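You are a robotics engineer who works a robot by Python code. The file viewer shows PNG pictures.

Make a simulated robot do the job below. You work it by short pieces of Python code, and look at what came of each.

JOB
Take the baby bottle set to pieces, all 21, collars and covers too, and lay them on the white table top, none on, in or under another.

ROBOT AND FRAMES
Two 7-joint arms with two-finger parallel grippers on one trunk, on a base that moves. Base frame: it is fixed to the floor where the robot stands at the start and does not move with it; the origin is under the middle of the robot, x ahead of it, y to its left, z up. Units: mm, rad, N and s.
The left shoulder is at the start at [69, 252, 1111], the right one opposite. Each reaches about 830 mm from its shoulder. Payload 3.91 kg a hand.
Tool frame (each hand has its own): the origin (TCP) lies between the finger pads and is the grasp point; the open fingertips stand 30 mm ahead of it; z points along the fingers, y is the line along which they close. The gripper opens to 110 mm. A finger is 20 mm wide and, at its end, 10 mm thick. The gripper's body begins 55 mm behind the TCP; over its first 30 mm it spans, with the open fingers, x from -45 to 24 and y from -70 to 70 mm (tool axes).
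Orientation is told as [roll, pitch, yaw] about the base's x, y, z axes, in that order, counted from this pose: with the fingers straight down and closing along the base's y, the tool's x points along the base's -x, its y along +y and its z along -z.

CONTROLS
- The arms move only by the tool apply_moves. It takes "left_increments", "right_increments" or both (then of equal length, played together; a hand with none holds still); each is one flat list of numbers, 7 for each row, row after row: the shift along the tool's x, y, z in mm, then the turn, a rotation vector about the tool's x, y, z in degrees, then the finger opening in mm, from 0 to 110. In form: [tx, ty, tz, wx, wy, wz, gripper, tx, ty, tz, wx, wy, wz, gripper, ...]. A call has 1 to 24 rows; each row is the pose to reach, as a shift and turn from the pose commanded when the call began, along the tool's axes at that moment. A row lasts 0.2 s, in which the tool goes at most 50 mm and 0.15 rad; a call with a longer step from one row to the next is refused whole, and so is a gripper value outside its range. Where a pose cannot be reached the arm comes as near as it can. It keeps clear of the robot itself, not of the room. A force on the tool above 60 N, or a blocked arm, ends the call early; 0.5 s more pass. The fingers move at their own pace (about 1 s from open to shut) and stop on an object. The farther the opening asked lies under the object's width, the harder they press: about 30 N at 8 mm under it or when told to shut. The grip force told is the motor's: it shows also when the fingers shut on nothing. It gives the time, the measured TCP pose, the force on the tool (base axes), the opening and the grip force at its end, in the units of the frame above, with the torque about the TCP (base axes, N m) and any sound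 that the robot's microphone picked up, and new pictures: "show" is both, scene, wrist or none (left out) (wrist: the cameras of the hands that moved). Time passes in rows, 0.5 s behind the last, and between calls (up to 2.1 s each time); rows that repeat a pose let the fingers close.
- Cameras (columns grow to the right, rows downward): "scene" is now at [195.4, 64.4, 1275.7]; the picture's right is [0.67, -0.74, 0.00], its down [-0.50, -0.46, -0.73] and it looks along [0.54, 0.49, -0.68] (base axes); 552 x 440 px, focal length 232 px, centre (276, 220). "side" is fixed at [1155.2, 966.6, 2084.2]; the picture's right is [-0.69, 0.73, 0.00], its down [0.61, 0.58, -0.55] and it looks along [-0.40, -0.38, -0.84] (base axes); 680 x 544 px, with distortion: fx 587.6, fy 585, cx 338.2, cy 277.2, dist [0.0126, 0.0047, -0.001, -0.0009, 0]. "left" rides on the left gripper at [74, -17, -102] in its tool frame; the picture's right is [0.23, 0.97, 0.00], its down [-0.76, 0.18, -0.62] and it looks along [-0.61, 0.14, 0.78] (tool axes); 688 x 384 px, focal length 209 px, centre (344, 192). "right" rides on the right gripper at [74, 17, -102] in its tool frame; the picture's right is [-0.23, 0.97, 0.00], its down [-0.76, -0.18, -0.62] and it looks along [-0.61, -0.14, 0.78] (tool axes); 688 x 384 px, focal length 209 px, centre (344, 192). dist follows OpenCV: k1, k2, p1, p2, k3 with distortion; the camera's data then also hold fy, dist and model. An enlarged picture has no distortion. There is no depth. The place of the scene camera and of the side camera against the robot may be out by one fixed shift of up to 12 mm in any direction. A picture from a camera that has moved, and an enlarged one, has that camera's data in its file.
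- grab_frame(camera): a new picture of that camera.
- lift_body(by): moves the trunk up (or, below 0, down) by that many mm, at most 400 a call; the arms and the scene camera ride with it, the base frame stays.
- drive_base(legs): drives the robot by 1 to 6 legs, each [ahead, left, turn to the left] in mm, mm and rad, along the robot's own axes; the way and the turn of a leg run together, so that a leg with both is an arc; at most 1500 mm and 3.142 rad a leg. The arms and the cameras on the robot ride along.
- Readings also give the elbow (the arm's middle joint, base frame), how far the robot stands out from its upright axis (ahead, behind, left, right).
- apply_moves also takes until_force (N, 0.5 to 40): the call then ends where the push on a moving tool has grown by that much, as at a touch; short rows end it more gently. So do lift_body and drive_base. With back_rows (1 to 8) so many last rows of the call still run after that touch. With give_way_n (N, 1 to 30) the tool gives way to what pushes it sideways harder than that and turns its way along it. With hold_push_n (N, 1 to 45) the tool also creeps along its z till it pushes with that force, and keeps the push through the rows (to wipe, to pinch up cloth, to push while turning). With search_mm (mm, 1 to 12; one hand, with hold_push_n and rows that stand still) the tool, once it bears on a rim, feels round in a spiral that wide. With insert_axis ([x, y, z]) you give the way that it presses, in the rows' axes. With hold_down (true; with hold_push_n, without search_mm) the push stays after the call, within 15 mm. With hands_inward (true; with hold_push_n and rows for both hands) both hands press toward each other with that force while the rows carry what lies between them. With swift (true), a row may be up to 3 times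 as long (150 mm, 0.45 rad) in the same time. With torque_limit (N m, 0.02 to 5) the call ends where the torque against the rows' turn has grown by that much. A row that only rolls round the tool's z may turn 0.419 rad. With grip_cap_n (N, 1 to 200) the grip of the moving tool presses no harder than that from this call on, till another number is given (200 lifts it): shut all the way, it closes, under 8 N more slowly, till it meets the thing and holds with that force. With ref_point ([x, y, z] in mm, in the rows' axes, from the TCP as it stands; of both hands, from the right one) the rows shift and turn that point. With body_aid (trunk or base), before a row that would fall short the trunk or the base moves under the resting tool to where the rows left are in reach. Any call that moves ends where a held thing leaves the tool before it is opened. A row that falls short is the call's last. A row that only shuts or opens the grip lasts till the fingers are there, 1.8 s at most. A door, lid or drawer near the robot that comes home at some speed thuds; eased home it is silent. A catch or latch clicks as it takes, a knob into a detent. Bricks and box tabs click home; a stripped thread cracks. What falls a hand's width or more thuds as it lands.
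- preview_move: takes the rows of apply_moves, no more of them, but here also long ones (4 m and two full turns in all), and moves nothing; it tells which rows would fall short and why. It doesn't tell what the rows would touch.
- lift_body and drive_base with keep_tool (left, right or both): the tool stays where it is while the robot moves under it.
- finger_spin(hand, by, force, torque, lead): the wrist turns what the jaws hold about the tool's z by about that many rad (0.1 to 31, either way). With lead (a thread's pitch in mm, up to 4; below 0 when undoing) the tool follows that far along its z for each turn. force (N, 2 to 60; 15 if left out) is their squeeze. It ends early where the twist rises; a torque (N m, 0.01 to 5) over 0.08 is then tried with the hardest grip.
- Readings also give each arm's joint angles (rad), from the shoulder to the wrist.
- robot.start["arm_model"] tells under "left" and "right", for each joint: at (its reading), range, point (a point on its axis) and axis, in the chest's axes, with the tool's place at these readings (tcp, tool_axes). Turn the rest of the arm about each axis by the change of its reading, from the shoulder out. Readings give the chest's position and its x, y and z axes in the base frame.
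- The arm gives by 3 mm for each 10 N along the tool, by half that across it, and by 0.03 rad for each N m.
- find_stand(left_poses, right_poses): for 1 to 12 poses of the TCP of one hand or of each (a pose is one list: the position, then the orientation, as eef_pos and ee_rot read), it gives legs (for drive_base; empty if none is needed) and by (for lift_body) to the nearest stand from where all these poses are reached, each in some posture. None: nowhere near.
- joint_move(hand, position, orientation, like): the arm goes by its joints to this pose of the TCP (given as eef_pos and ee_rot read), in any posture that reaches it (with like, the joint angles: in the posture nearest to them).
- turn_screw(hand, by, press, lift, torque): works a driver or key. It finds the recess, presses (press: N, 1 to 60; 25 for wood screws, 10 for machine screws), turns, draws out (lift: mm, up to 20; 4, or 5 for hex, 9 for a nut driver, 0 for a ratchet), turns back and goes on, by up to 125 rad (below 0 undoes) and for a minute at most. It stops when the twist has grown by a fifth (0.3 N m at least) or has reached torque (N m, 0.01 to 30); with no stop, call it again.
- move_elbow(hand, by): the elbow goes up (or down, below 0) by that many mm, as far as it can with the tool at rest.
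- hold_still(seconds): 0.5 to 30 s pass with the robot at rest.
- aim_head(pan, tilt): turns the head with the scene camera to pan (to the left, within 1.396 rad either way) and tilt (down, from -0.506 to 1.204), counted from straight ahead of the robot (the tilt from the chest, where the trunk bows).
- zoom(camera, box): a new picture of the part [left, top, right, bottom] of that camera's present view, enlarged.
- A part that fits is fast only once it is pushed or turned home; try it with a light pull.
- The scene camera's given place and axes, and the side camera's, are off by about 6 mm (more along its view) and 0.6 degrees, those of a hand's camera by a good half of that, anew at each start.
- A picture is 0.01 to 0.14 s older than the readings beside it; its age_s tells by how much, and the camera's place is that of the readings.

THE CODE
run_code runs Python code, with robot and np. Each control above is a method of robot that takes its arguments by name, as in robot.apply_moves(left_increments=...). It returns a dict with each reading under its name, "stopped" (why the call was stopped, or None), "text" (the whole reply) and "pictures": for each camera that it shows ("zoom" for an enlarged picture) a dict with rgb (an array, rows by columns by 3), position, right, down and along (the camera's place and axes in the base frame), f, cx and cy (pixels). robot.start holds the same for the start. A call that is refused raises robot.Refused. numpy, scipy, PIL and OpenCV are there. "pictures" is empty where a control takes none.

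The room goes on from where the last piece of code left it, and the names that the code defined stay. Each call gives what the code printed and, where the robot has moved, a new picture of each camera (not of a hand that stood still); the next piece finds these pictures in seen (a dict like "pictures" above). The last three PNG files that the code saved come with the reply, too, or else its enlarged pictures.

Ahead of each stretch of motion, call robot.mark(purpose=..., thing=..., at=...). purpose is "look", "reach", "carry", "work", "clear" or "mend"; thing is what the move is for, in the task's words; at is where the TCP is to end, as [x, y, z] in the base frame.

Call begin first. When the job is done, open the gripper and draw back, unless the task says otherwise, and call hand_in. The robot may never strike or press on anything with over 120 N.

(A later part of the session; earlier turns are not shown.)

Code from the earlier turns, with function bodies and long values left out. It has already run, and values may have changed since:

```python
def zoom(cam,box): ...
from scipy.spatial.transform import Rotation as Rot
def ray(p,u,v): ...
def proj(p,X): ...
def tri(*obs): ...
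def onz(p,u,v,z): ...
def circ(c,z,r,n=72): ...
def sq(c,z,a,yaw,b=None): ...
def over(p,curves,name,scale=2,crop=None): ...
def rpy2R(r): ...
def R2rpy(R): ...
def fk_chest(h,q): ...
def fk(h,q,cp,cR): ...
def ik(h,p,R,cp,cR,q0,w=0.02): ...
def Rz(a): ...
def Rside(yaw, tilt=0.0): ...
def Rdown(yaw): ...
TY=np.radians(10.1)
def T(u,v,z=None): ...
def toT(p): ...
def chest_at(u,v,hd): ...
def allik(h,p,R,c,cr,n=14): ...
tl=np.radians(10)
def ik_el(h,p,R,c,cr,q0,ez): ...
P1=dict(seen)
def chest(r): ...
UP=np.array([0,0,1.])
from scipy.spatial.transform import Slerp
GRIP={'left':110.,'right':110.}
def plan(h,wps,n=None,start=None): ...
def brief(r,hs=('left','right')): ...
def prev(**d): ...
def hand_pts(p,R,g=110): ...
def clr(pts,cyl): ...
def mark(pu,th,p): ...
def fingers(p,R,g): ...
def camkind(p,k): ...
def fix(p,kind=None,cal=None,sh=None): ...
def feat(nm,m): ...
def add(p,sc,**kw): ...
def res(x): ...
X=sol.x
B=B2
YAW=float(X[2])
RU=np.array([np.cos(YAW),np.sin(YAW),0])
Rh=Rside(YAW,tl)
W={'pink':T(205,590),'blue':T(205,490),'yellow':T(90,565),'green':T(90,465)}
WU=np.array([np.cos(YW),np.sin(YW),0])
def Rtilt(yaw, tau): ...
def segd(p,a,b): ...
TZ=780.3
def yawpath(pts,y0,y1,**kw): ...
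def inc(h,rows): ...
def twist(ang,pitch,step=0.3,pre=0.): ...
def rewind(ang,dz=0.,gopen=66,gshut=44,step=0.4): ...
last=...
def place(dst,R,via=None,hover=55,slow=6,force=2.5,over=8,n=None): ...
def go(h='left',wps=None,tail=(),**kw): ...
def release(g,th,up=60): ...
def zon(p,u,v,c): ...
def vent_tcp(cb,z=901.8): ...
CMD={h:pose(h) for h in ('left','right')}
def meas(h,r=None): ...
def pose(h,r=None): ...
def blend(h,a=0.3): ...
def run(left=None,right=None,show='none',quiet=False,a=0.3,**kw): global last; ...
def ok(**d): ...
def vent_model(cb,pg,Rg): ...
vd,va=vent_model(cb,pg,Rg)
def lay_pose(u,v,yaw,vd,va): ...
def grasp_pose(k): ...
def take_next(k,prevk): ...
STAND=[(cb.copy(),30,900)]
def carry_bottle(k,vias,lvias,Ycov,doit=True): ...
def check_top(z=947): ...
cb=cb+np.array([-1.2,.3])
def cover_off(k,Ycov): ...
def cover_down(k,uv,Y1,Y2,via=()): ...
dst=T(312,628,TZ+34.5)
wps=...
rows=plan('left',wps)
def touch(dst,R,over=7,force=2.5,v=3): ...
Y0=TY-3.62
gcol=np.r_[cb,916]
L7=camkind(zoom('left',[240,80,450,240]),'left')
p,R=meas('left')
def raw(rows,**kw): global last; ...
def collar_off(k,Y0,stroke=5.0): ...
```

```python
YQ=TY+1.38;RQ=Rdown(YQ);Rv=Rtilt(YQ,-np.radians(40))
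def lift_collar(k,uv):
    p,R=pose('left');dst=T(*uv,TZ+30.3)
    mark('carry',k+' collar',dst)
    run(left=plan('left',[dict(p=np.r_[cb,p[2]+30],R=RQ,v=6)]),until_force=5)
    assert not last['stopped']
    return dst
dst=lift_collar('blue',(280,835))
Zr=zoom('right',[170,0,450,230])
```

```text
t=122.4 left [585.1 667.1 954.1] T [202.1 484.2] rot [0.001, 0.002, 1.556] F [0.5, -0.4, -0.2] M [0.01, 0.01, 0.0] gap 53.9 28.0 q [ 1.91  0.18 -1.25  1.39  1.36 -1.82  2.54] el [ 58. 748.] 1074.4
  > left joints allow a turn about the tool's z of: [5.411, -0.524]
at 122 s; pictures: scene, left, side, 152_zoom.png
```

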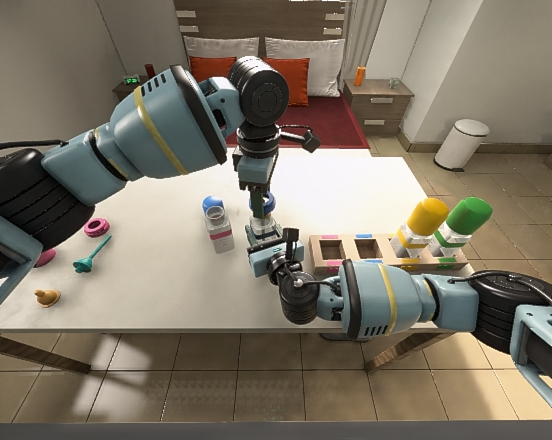

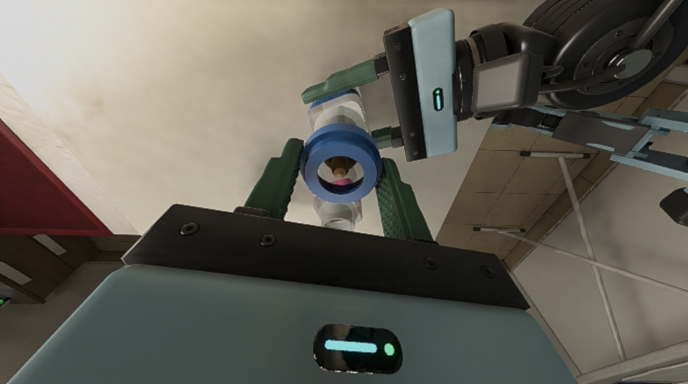

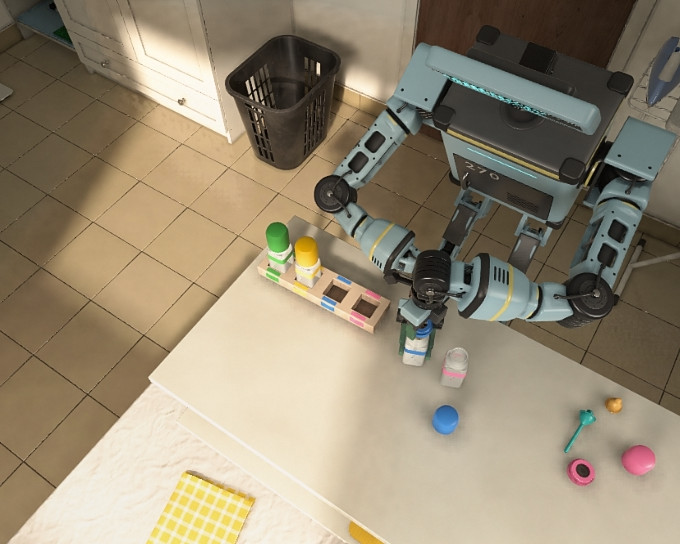

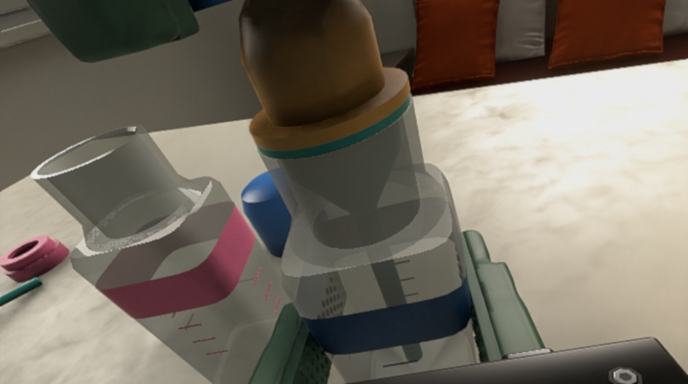

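```python
def put(dst,R,vias,hover=55,slow=5,force=2.5,v=3,chk=None):
    rows=plan('left',vias+[dict(p=dst+UP*hover,R=R,r=45),dict(p=dst+UP*(slow+14),v=30,r=0),dict(p=dst+UP*slow,v=14)])
    if chk:
        cl=[int(min(clr(hand_pts(r[0],r[1],r[2]+10),STAND),clr(circ(r[0][:2],r[0][2]-chk[1],chk[0]),STAND+chk[2]))) for r in rows];print('clear',cl);assert min(cl)>=8
    ok(left=rows);run(left=rows,quiet=True);assert not last['stopped'],last['stopped']
    touch(dst,R,force=force,v=v)
def teat_off(k,vias):
    p=release(68,k+' collar');gt=np.r_[cb,935.5]
    mark('reach',k+' teat',gt)
    go('left',[dict(p=p+UP*60,R=RQ,r=30)]+vias+[dict(p=gt+UP*55,r=25,g=46),dict(p=gt+UP*15,v=28,r=0),dict(p=gt,v=12)],tail=[(gt,RQ,46),(gt,RQ,23)],a=0.2)
    assert 24<last['left_finger_gap']<29
    p,R=pose('left');dst=T(60,TEAT[k],TZ+(p[2]-901))
    mark('carry',k+' teat',dst)
    run(left=plan('left',[dict(p=p+UP*24,R=RQ,v=6)]),until_force=8);assert not last['stopped']
    return dst
TEAT={'blue':850,'yellow':778,'green':712}
p,R=pose('left')
put(dst,RQ,[dict(p=np.r_[cb,990],R=RQ,r=12,v=30),dict(p=T(240,660,975),r=60)],chk=(27.5,31,[(cb,7,942)]))
dst=teat_off('blue',[dict(p=T(240,660,975),r=60,g=52)])
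Zr=zoom('right',[170,0,450,230])
```

```text
clear [21, 14, 40, 49, 43, 49, 75, 108, 128, 139, 147, 139, 137]
touch -0.2 [280.02 834.73] [0.0, 0.6, 0.1] 53.9
t=131.0 left [584.2 667.1 934.6] T [201.3 484.3] rot [0.005, -0.004, 1.557] F [0.2, -0.3, -0.5] M [-0.01, 0.02, 0.01] gap 26.8 14.2 q [ 1.97  0.2  -1.4   1.39  1.45 -1.71  2.55] el [ 57. 752.] 1086.5
  > left joints allow a turn about the tool's z of: [5.411, -0.349]
t=132.4 left [585.6 668.  959.6] T [202.8 485. ] rot [0.005, -0.003, 1.557] F [-0.5, 0.3, 0.1] M [0.01, 0.03, 0.01] gap 26.7 14.6 q [ 2.01  0.2  -1.37  1.38  1.47 -1.75  2.55] el [ 56. 753.] 1101.2
  > left joints allow a turn about the tool's z of: [5.411, -0.524]
at 132 s; pictures: scene, left, side, 161_zoom.png
```

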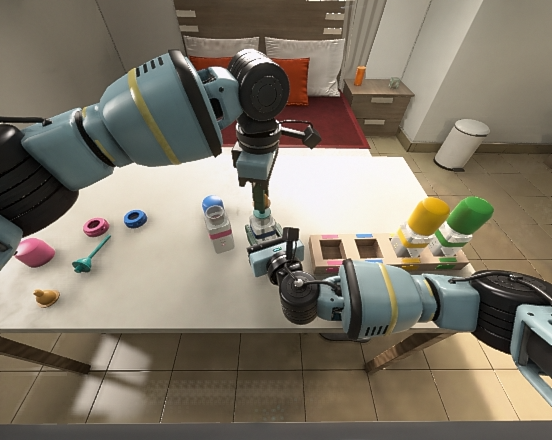

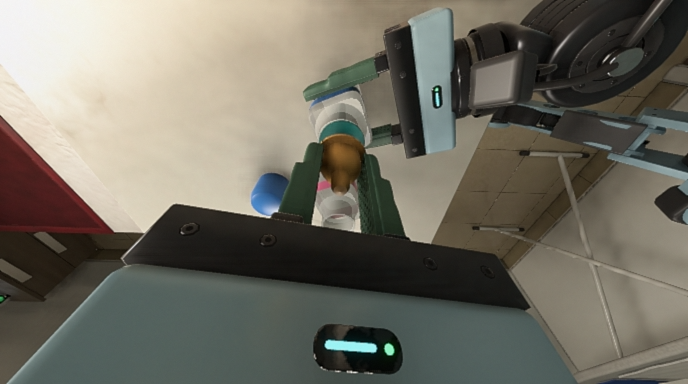

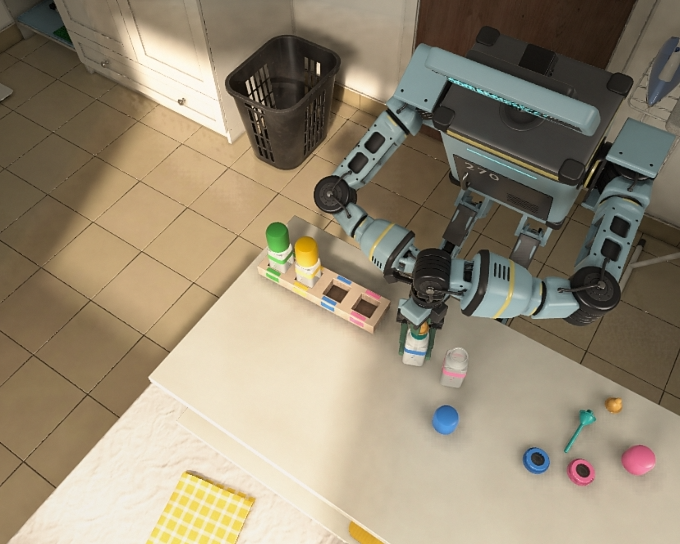

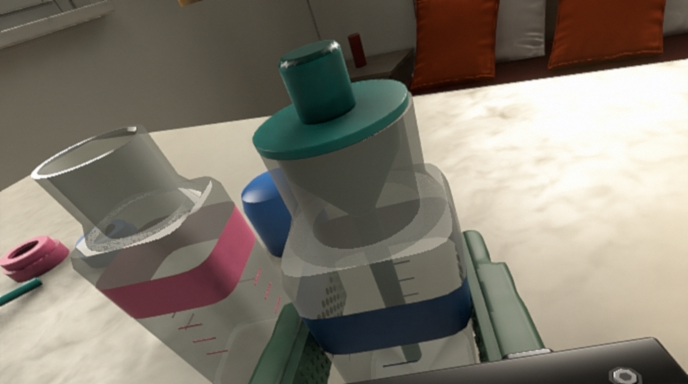

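```python
def vent_reach(k,vias):
    p=release(44,k+' teat');gv=vent_tcp(cb,z=902.3)
    mark('reach',k+' vent',gv)
    go('left',[dict(p=p+UP*55,R=RQ,r=30)]+vias+[dict(p=gv+UP*40,R=Rv,r=20,g=30),dict(p=gv+UP*12,v=16)])
    RZ=camkind(zoom('right',[200,0,400,140]),'right');L5=camkind(zoom('left',[270,100,420,230]),'left')
    p,R=meas('left');cv=[circ(cb,901,19.5),circ(cb,901,7),circ(cb,913,7)]+fingers(p,R,30)
    over(fix(RZ),cv,'a.png');over(fix(L5),cv,'b.png');print(gv)
    return gv
put(dst,RQ,[dict(p=T(175,600,968),r=60),dict(p=T(130,700,945),r=50)],chk=(20,35,[(cb,7,914)]))
gv=vent_reach('blue',[dict(p=T(150,660,980),R=Rtilt(YQ,-.45),r=60,g=34)])
```

```text
clear [19, 29, 28, 31, 59, 96, 126, 152, 178, 198, 195, 194]
touch -1.8 [ 59.56 849.32] [0.0, 0.2, 0.1] 26.7
t=140.1 left [586.2 679.1 943.7] T [205.3 495.8] rot [-0.006, 0.697, 1.554] F [-0.2, -0.7, 0.0] M [0.03, 0.02, -0.04] gap 30.7 0.1 q [ 1.75  0.47 -1.18  1.48  1.77 -1.31  2.29] el [ 22. 841.] 1032.5
  > left joints allow a turn about the tool's z of: [5.236, -0.698]
[586.06 679.91 931.71]
at 140 s; pictures: scene, left, side, a.png, b.png
```

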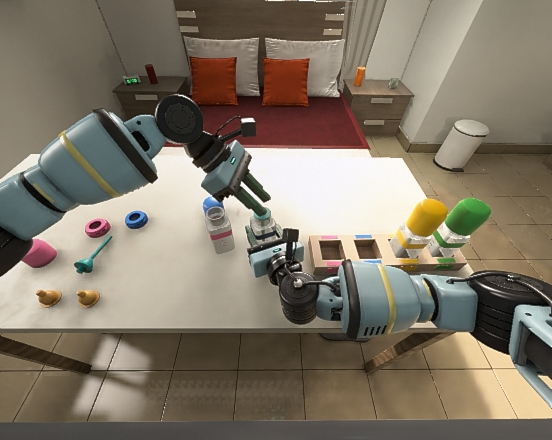

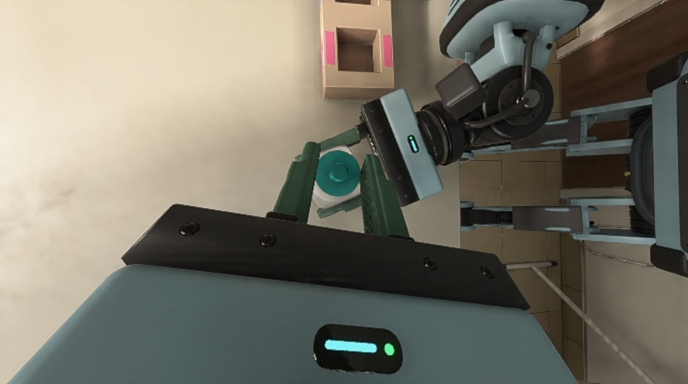

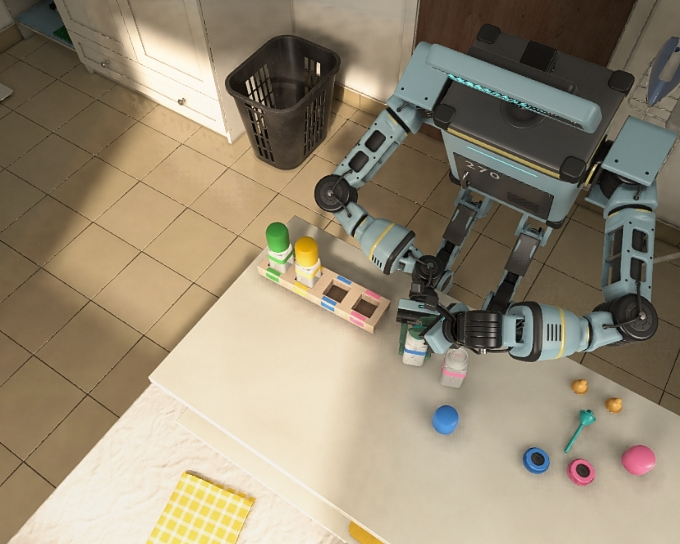

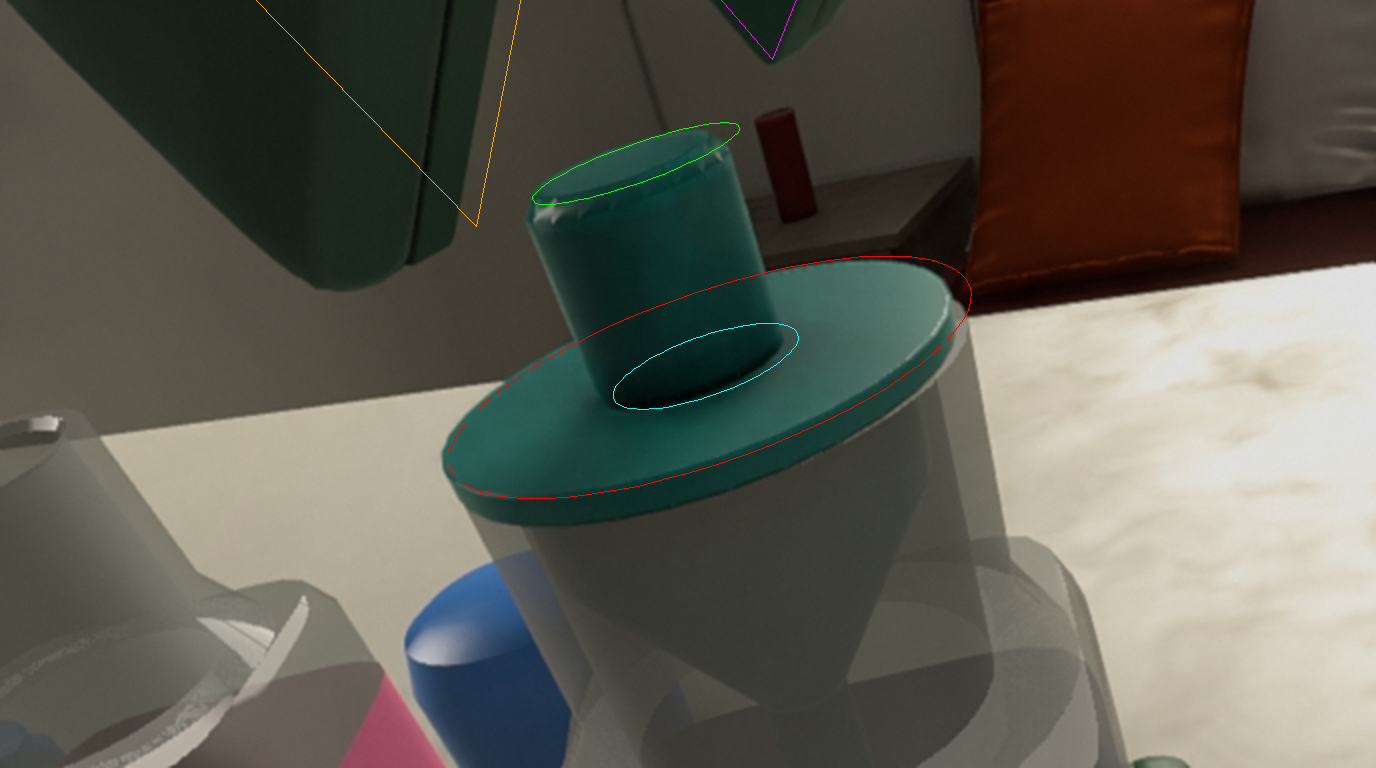

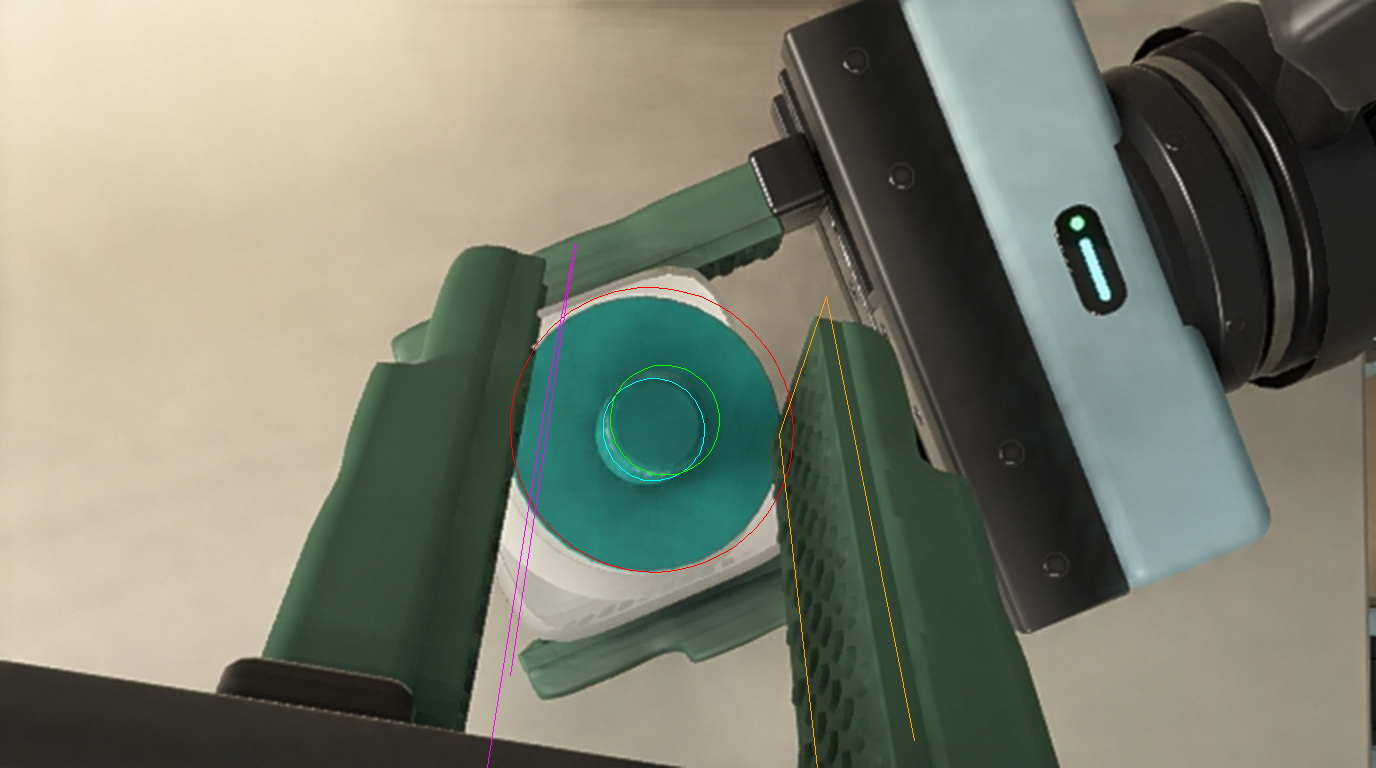

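```python
def vent_out(k,gv):
    global vd,va
    go('left',[dict(p=gv,R=Rv,v=6)],tail=[(gv,Rv,30),(gv,Rv,6)],a=0.1)
    assert 11<last['left_finger_gap']<15
    pg,Rg=meas('left');vd,va=vent_model(cb,pg,Rv);vd[1]=0
    mark('carry',k+' vent',T(97,VENT[k]+4,818))
    p,R=pose('left')
    go('left',[dict(p=p+UP*18,R=Rv,v=6)],until_force=6,quiet=True,a=0.1);assert not last['stopped']
    go('left',[dict(p=p+UP*128,R=Rv,v=28)])
    p,R=meas('left');uv=proj(fix(P1['scene']),p+R@(vd+50*va))
    S5=camkind(zoom('scene',[int(uv[0]-42),int(uv[1]-40),int(uv[0]+42),int(uv[1]+45)]),'scene')
    over(fix(S5),[[p+R@vd,p+R@(vd+103*va)],circ((p+R@vd)[:2],(p+R@vd)[2],19.3)],'a.png')
VENT={'blue':812,'yellow':742,'green':678}
vent_out('blue',gv)
def plan_lay(k,nk,lvia,rvias,back=85,up=28):
    dst,Rlay=lay_pose(125,VENT[k],-.09,vd,va);p,R=pose('left');mid=Slerp([0,1],Rot.from_matrix([R,Rlay]))
    ll=plan('left',[dict(p=q,R=mid(s).as_matrix(),r=50) for q,s in lvia]+[dict(p=dst+UP*65,R=Rlay,r=40),dict(p=dst+UP*19,v=28,r=0),dict(p=dst+UP*4,v=14)])
    allc=STAND+[(cb,30,900)]
    print(len(ll),'vent clear',[int(clr(np.array([p+R@(vd+t*va) for t in range(0,105,8)]),allc)) for p,R,g in ll],'hand',[int(clr(hand_pts(p,R,14),allc)) for p,R,g in ll])
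    pr,Rr_=pose('right');wps=[dict(p=pr-WU*back+UP*up,g=72,v=30,r=20)]+rvias
    if nk: wps+=[dict(p=grasp_pose(nk)-72*RU+UP*8,R=Rh,g=72,v=35)]
    rr=[(pr,Rr_,72)]*3+[(p,R,72) for p,R,g in plan('right',wps,n=(len(ll)-3 if nk else 5))]
    rest=[(B[j],30,957) for j in list(B)[list(B).index(k)+1:]]
    print(len(rr),'right clear',[int(clr(hand_pts(p,R,g),rest+allc)) for p,R,g in rr])
    rp=rr+[rr[-1]]*(len(ll)-len(rr))
    print('hand-hand',[int(np.min(np.linalg.norm(hand_pts(*a)[:,None]-hand_pts(*b)[None],axis=2))) for a,b in zip(ll,rp)])
    ok(left=ll,right=rr)
    return ll,rr,dst,Rlay
ll,rr,dst,Rlay=plan_lay('blue','yellow',[(T(170,660,1045),.45)],[dict(p=T(80,320,868),R=Rside(YAW+.05,tl),r=40)])
```

```text
t=141.6 left [586.1 680.3 931.9] T [205.4 497. ] rot [-0.007, 0.696, 1.553] F [-0.7, 0.9, 0.1] M [-0.04, 0.04, 0.01] gap 12.7 22.1 q [ 1.73  0.47 -1.18  1.48  1.76 -1.29  2.27] el [ 21. 843.] 1030.9
  > left joints allow a turn about the tool's z of: [5.236, -0.698]
t=144.1 left [ 586.9  681.  1059.5] T [206.3 497.5] rot [-0.007, 0.694, 1.554] F [-0.1, -0.4, -1.3] M [0.02, -0.01, -0.01] gap 12.7 22.2 q [ 1.94  0.44 -1.1   1.45  1.88 -1.46  2.4 ] el [ 35. 833.] 1096.6
  > left joints allow a turn about the tool's z of: [5.411, -0.698]
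18 vent clear [21, 22, 20, 22, 36, 57, 76, 91, 102, 114, 128, 144, 159, 173, 183, 187, 187, 187] hand [125, 122, 118, 115, 114, 116, 114, 107, 102, 105, 115, 131, 148, 160, 169, 169, 166, 166]
18 right clear [5, 5, 5, 5, 7, 18, 32, 44, 60, 82, 108, 85, 63, 42, 25, 17, 17, 27]
hand-hand [118, 125, 133, 151, 176, 185, 194, 220, 254, 290, 310, 337, 370, 409, 450, 480, 503, 527]
at 144 s; pictures: scene, left, side, a.png
```

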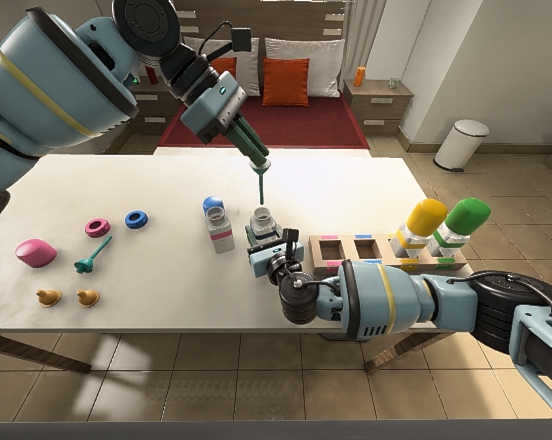

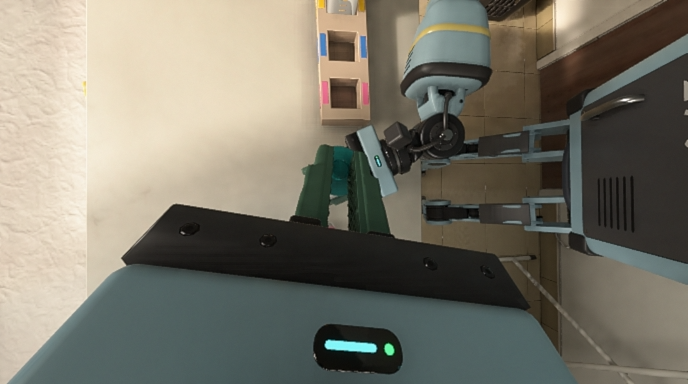

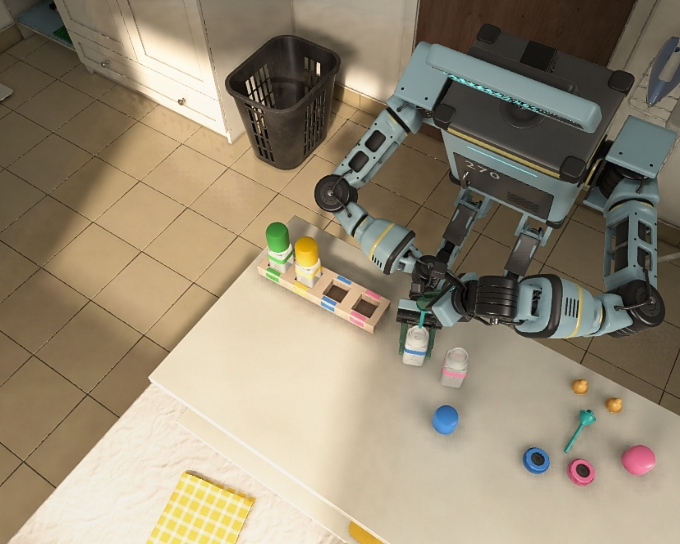

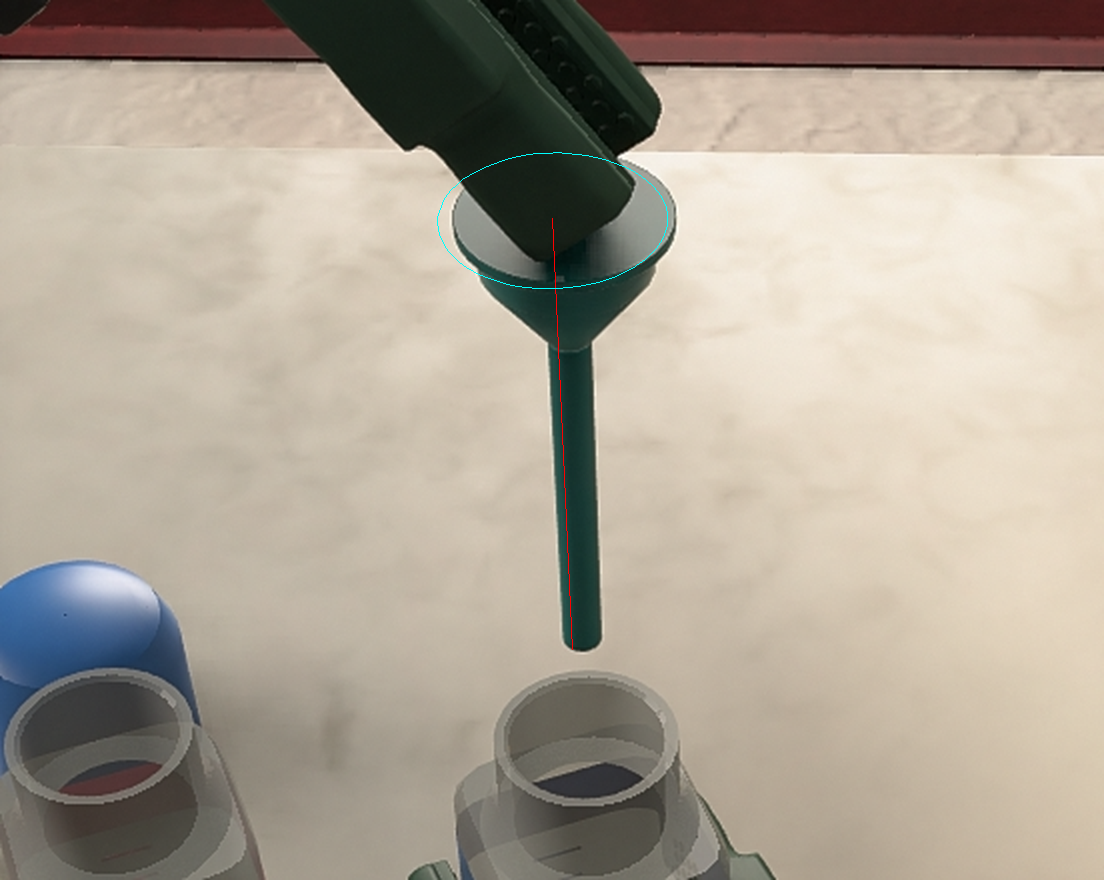

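```python
def do_lay(k,nk):
    mark('carry',k+' vent',dst)
    run(left=ll,right=rr);assert not last['stopped']
    touch(dst,Rlay,force=1.3,v=2,over=6)
    STAND.append((cb.copy(),30,900))
    uv=proj(fix(P1['scene']),dst);zoom('scene',[int(uv[0]-60),int(uv[1]-75),int(uv[0]+80),int(uv[1]+45)])
    if nk:
        H3=camkind(zoom('right',[250,0,560,240]),'right');cv=[]
        for j in list(B)[list(B).index(nk):]: cv+=[circ(B[j],896,27.5),sq(B[j],X[3]+X[4],55.3,YAW)]
        over(fix(H3),cv,'a.png')
do_lay('blue','yellow')
```

```text
t=148.2 left [422.7 974.  820.8] T [ 96.1 814.8] rot [0.0, -0.712, 0.086] F [0.0, -0.6, 0.1] M [-0.01, 0.0, 0.0] gap 12.7 22.1 q [ 1.41  1.45 -1.46  2.32  0.41 -0.85  1.23] el [-218. 1041.] 1077.0
t=148.2 right [538.6 320.2 854.3] T [ 95.5 150.8] rot [-0.022, 1.395, -2.955] F [0.1, 0.4, 0.3] M [0.0, 0.01, 0.0] gap 72.1 0.0 q [ 1.26  1.32 -1.67  2.35 -0.81 -1.16 -1.17] el [-199. -103.] 1034.3
  > left joints allow a turn about the tool's z of: [4.363, -1.745]
  > right joints allow a turn about the tool's z of: [4.189, -1.92]
touch -0.2 [ 95.6  813.24] [0.2, 0.1, -0.3] 12.7
at 150 s; pictures: scene, right, left, side, a.png
```

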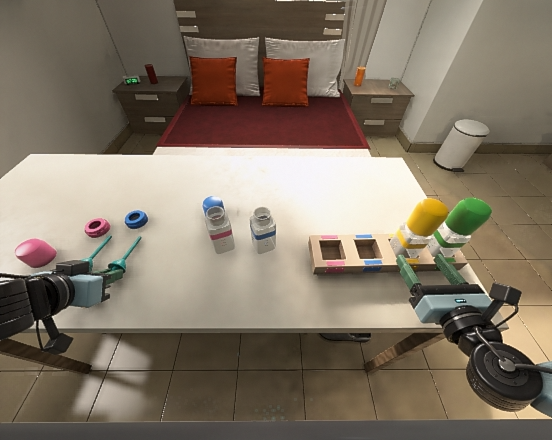

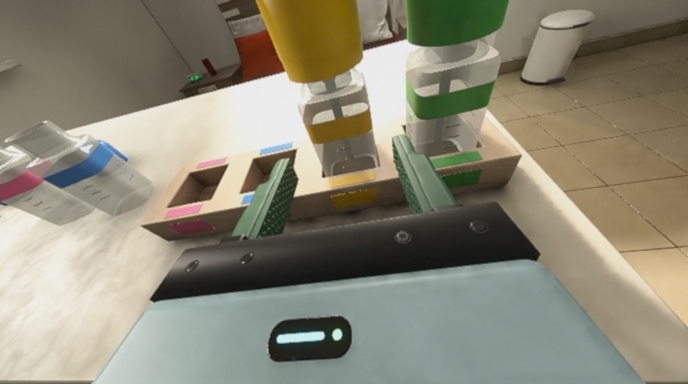

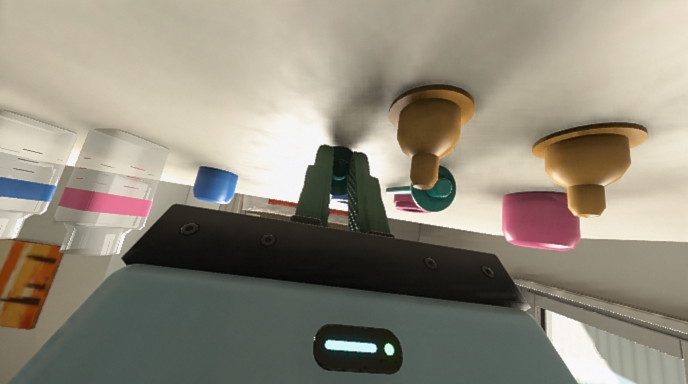

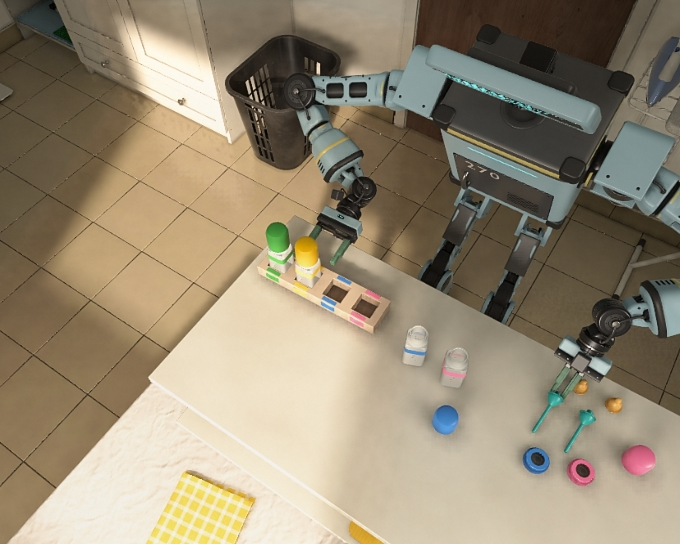

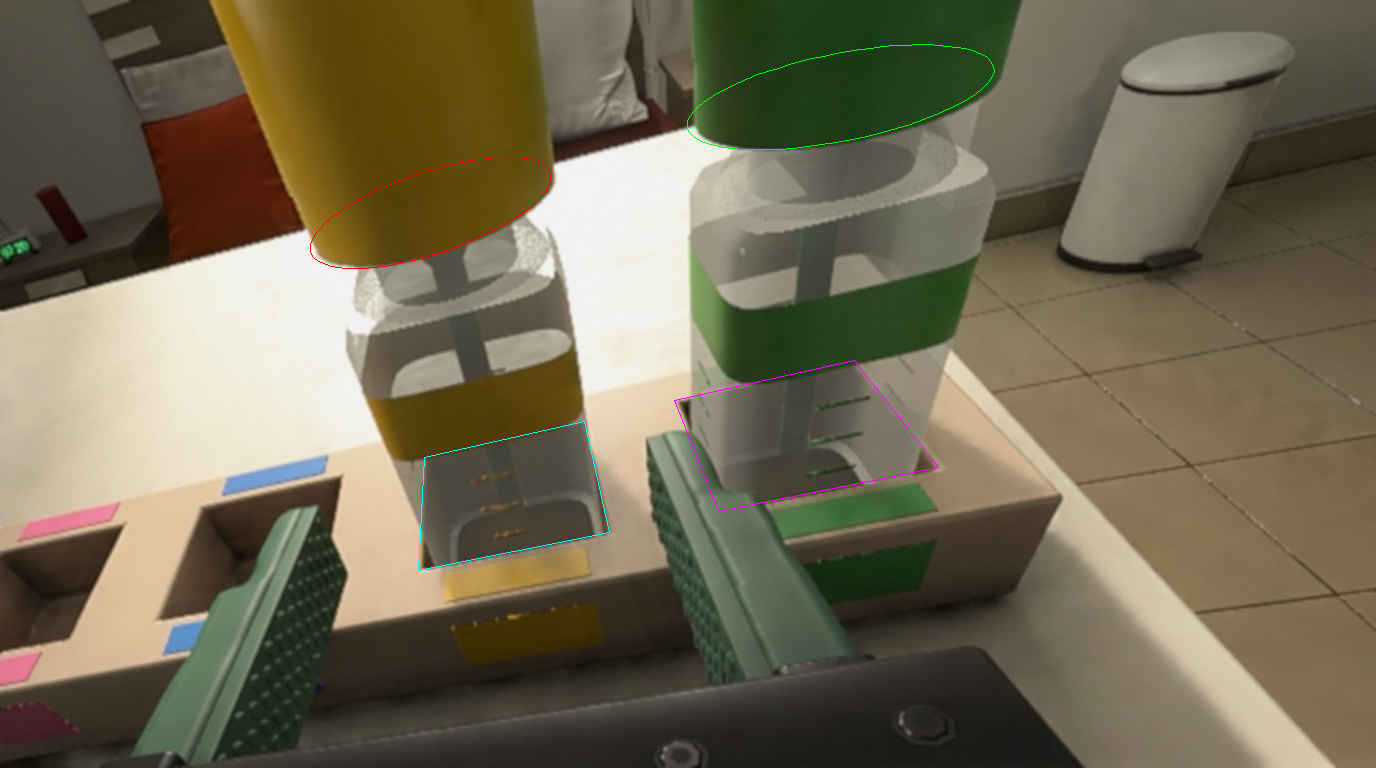

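```python
take_next('yellow','blue')
W['yellow']=T(92,562)
args=('yellow',[dict(p=T(115,330,890),R=Rside(YAW+.1,tl),v=42,r=60),dict(p=T(90,470,882),R=Rside(YAW+.28,tl),v=42,r=40)],[dict(p=T(95,740,1000),R=Rtilt(TY-.55,.3),r=60,g=70)],TY-1.15)
carry_bottle(*args,doit=False)
```

```text
t=152.2 right [608.6 334.4 846.4] T [166.9 152.5] rot [-0.019, 1.395, -2.952] F [0.0, -0.3, -0.3] M [0.03, 0.02, -0.02] gap 51.3 29.8 q [ 1.33  1.2  -1.59  2.16 -0.68 -1.04 -1.2 ] el [-166.  -88.] 1018.4
  > right joints allow a turn about the tool's z of: [6.283, -1.92]
t=152.2 left [416.1 972.7 897.7] T [ 89.3 814.7] rot [-0.001, -0.722, 0.085] F [0.3, -0.9, -0.5] M [-0.01, -0.01, -0.03] gap 39.5 0.0 q [ 1.51  1.56 -1.32  2.45  0.68 -0.95  1.09] el [-240. 1048.] 1108.1
  > right joints allow a turn about the tool's z of: [6.283, -1.92]
left-bottle [171, 161, 153, 147, 143, 140, 138, 136, 134, 131, 121, 100, 55, 19, 21, 36]
right-others [13, 13, 13, 13, 51, 85, 122, 112, 81, 60, 54, 48, 42, 44, 56, 56]
[([167.0, 153.0], 853), ([167.0, 153.0], 864), ([167.0, 153.0], 876), ([167.0, 153.0], 888), ([155.0, 192.0], 889), ([143.0, 232.0], 889), ([132.0, 272.0], 889), ([121.0, 312.0], 889), ([112.0, 352.0], 888), ([104.0, 393.0], 886), ([97.0, 433.0], 884), ([91.0, 473.0], 879), ([89.0, 501.0], 873), ([88.0, 530.0], 864), ([87.0, 558.0], 855), ([87.0, 560.0], 843)]
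at 152 s; pictures: scene, right, left, side
```

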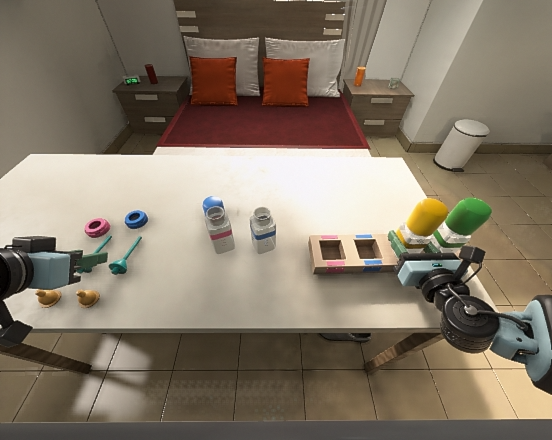

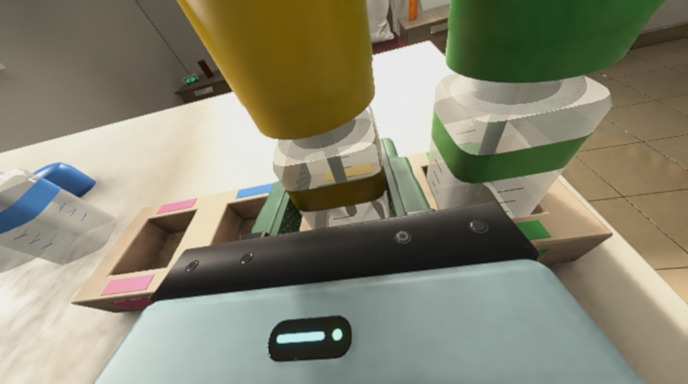

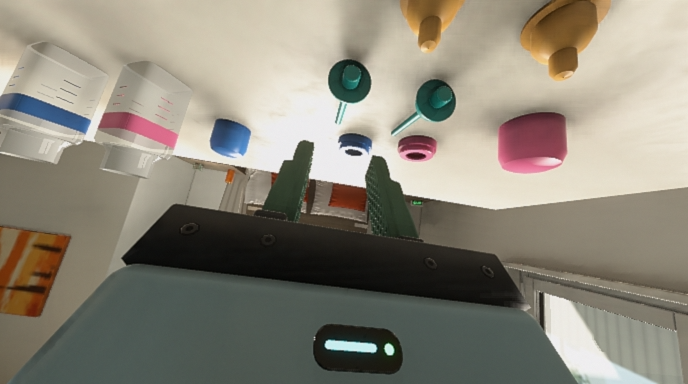

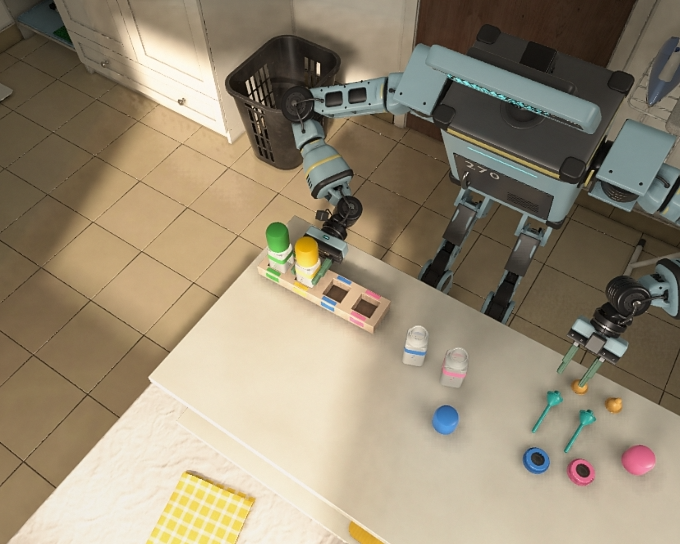

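```python
carry_bottle(*args)
cb,Lz=check_top()
```

```text
left-bottle [171, 161, 153, 147, 143, 140, 138, 136, 134, 131, 121, 100, 55, 19, 21, 36]
right-others [13, 13, 13, 13, 51, 85, 122, 112, 81, 60, 54, 48, 42, 44, 56, 56]
t=155.9 left [ 461.4  724.7 1020.6] T [ 90.5 562.6] rot [0.002, 0.005, -0.974] F [0.1, -0.2, 0.3] M [0.03, 0.01, 0.01] gap 75.9 0.0 q [ 2.11  0.53 -1.35  1.96  1.71 -1.78  0.3 ] el [ 25. 856.] 1141.2
t=155.9 right [457.2 721.9 843. ] T [ 85.8 560.5] rot [-0.015, 1.396, -2.6] F [-0.6, 0.5, -0.5] M [-0.03, 0.02, -0.03] gap 51.2 29.9 q [ 1.31  0.16 -1.72  1.92 -0.61 -1.43 -1.62] el [-35. 185.] 887.6
  > left joints allow a turn about the tool's z of: [3.316, -2.793]
  > right joints allow a turn about the tool's z of: [3.491, -2.269]
STOPPED: stopped in row 5 (right hand): the force on the tool changed by as much as was asked; the commanded pose now lies on the row's line, as far along as the tool got
t=157.4 right [458.8 722.  835.5] T [ 87.4 560.4] rot [-0.013, 1.398, -2.6] F [0.7, 0.4, -0.4] M [-0.03, 0.0, 0.02] gap 51.2 30.7 q [ 1.3   0.16 -1.72  1.9  -0.62 -1.42 -1.61] el [-39. 185.] 887.4
  > right joints allow a turn about the tool's z of: [3.491, -2.269]
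  > stopped in row 5 (right hand): the force on the tool changed by as much as was asked; the commanded pose now lies on the row's line, as far along as the tool got
[461.69 723.79] [ 90.58 561.61]
at 157 s; pictures: scene, right, left, side, a.png, b.png
```

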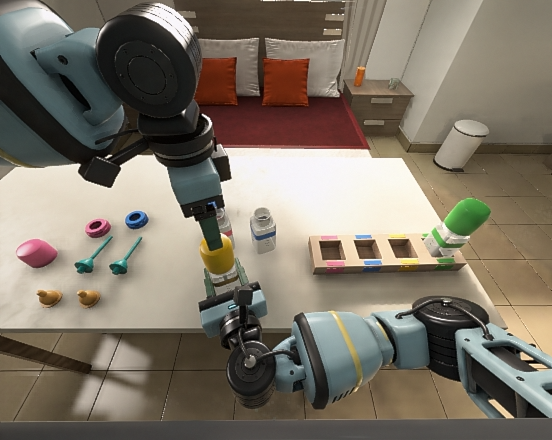

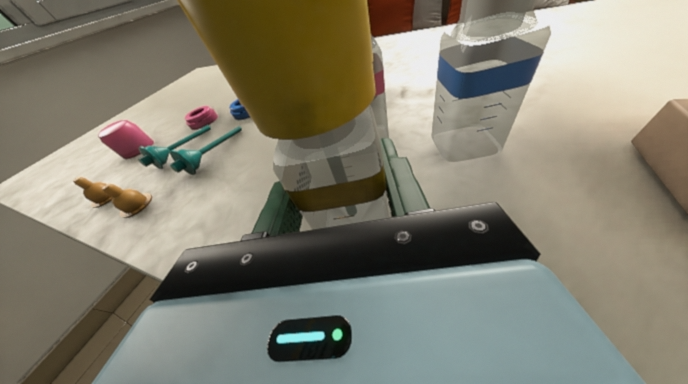

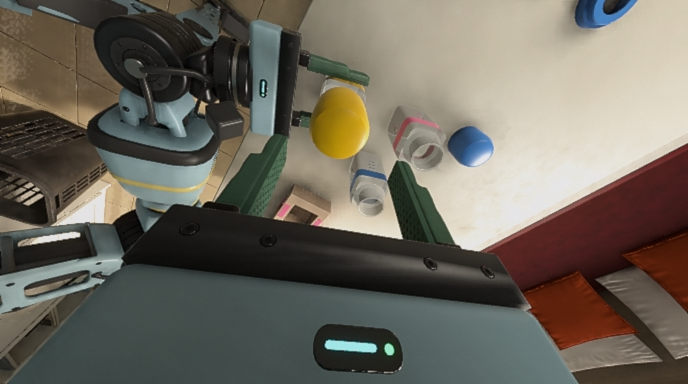

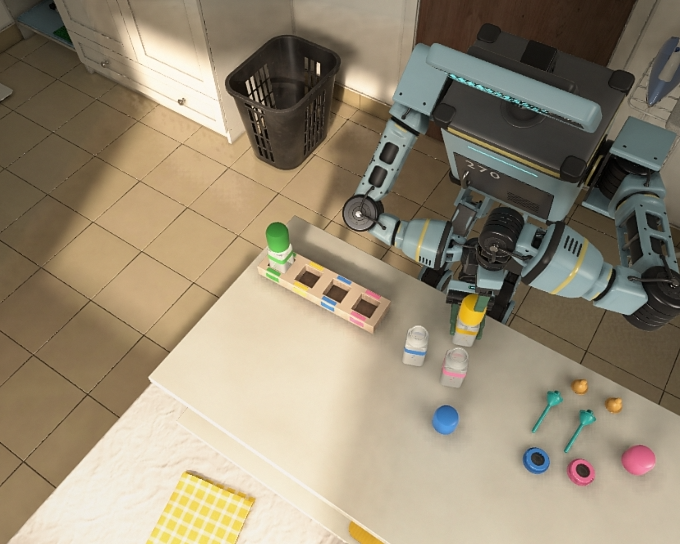

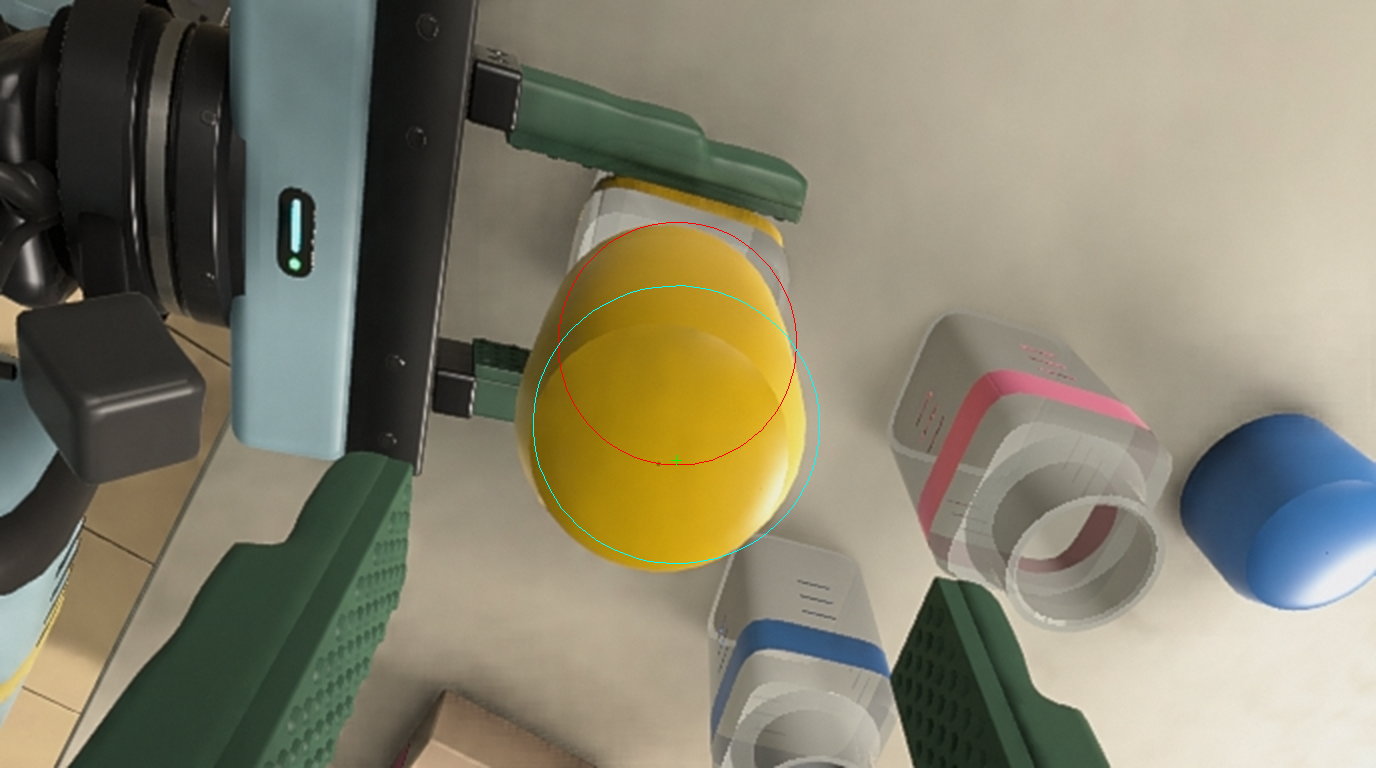

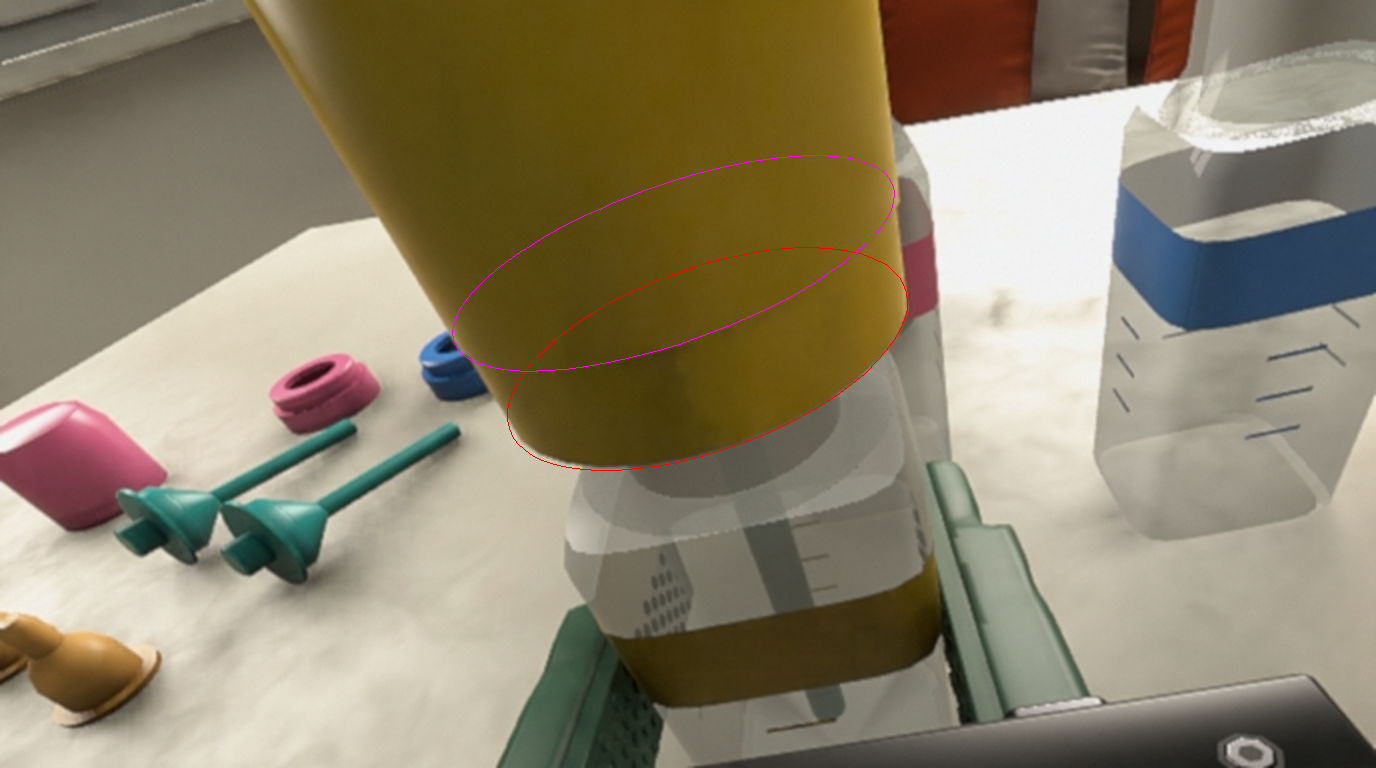

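```python
cb=cb+np.array([-.5,-.5])
cover_off('yellow',TY-1.15)
p,R=pose('left');dst=T(308,540,TZ+32)
wps=[dict(p=p+UP*50,R=Rdown(TY-1.3),r=14,v=30),dict(p=dst+UP*165,R=Rdown(TY-2.3),r=40),dict(p=dst+UP*19,v=30,r=0),dict(p=dst+UP*5,v=14)]
rows=plan('left',wps)
neck=[(s[0],20,900) for s in STAND]+[(s[0],34,880) for s in STAND]
print([(round(r[0][2]),int(clr(hand_pts(r[0],r[1],75),neck)),int(clr(circ(r[0][:2],r[0][2]-34,27.5),neck+[(cb,7,942)]))) for r in rows])
prev(left=rows)
```

```text
t=159.1 left [461.2 723.4 931.2] T [ 90.  561.3] rot [0.0, 0.003, -0.973] F [0.1, -0.1, 0.4] M [-0.01, 0.01, -0.02] gap 55.1 30.3 q [ 1.96  0.54 -1.45  2.    1.52 -1.68  0.3 ] el [ 24. 860.] 1092.5
  > left joints allow a turn about the tool's z of: [3.316, -2.618]
t=160.3 left [461.1 723.6 952.1] T [ 90.  561.5] rot [0.002, 0.003, -0.973] F [0.0, -0.7, -0.4] M [-0.03, 0.02, -0.02] gap 55.1 30.6 q [ 2.    0.54 -1.43  2.    1.56 -1.69  0.3 ] el [ 25. 861.] 1105.1
  > left joints allow a turn about the tool's z of: [3.316, -2.618]
  > heard: pop
t=160.3 right [458.9 722.  835.5] T [ 87.5 560.3] rot [-0.013, 1.396, -2.6] F [0.8, -0.3, 1.3] M [0.01, 0.01, -0.01] gap 51.2 29.9 q [ 1.29  0.16 -1.73  1.9  -0.62 -1.42 -1.6 ] el [-40. 186.] 888.9
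  > left joints allow a turn about the tool's z of: [3.316, -2.618]
  > heard: pop
[(981, 68, 21), (1001, 79, 26), (998, 68, 22), (994, 64, 39), (991, 63, 57), (988, 58, 53), (985, 54, 51), (981, 52, 58), (972, 51, 66), (947, 45, 62), (918, 29, 53), (889, 28, 52), (860, 25, 52), (831, 8, 52), (817, 6, 52)]
every row is in reach
at 160 s; pictures: scene, left, side
```

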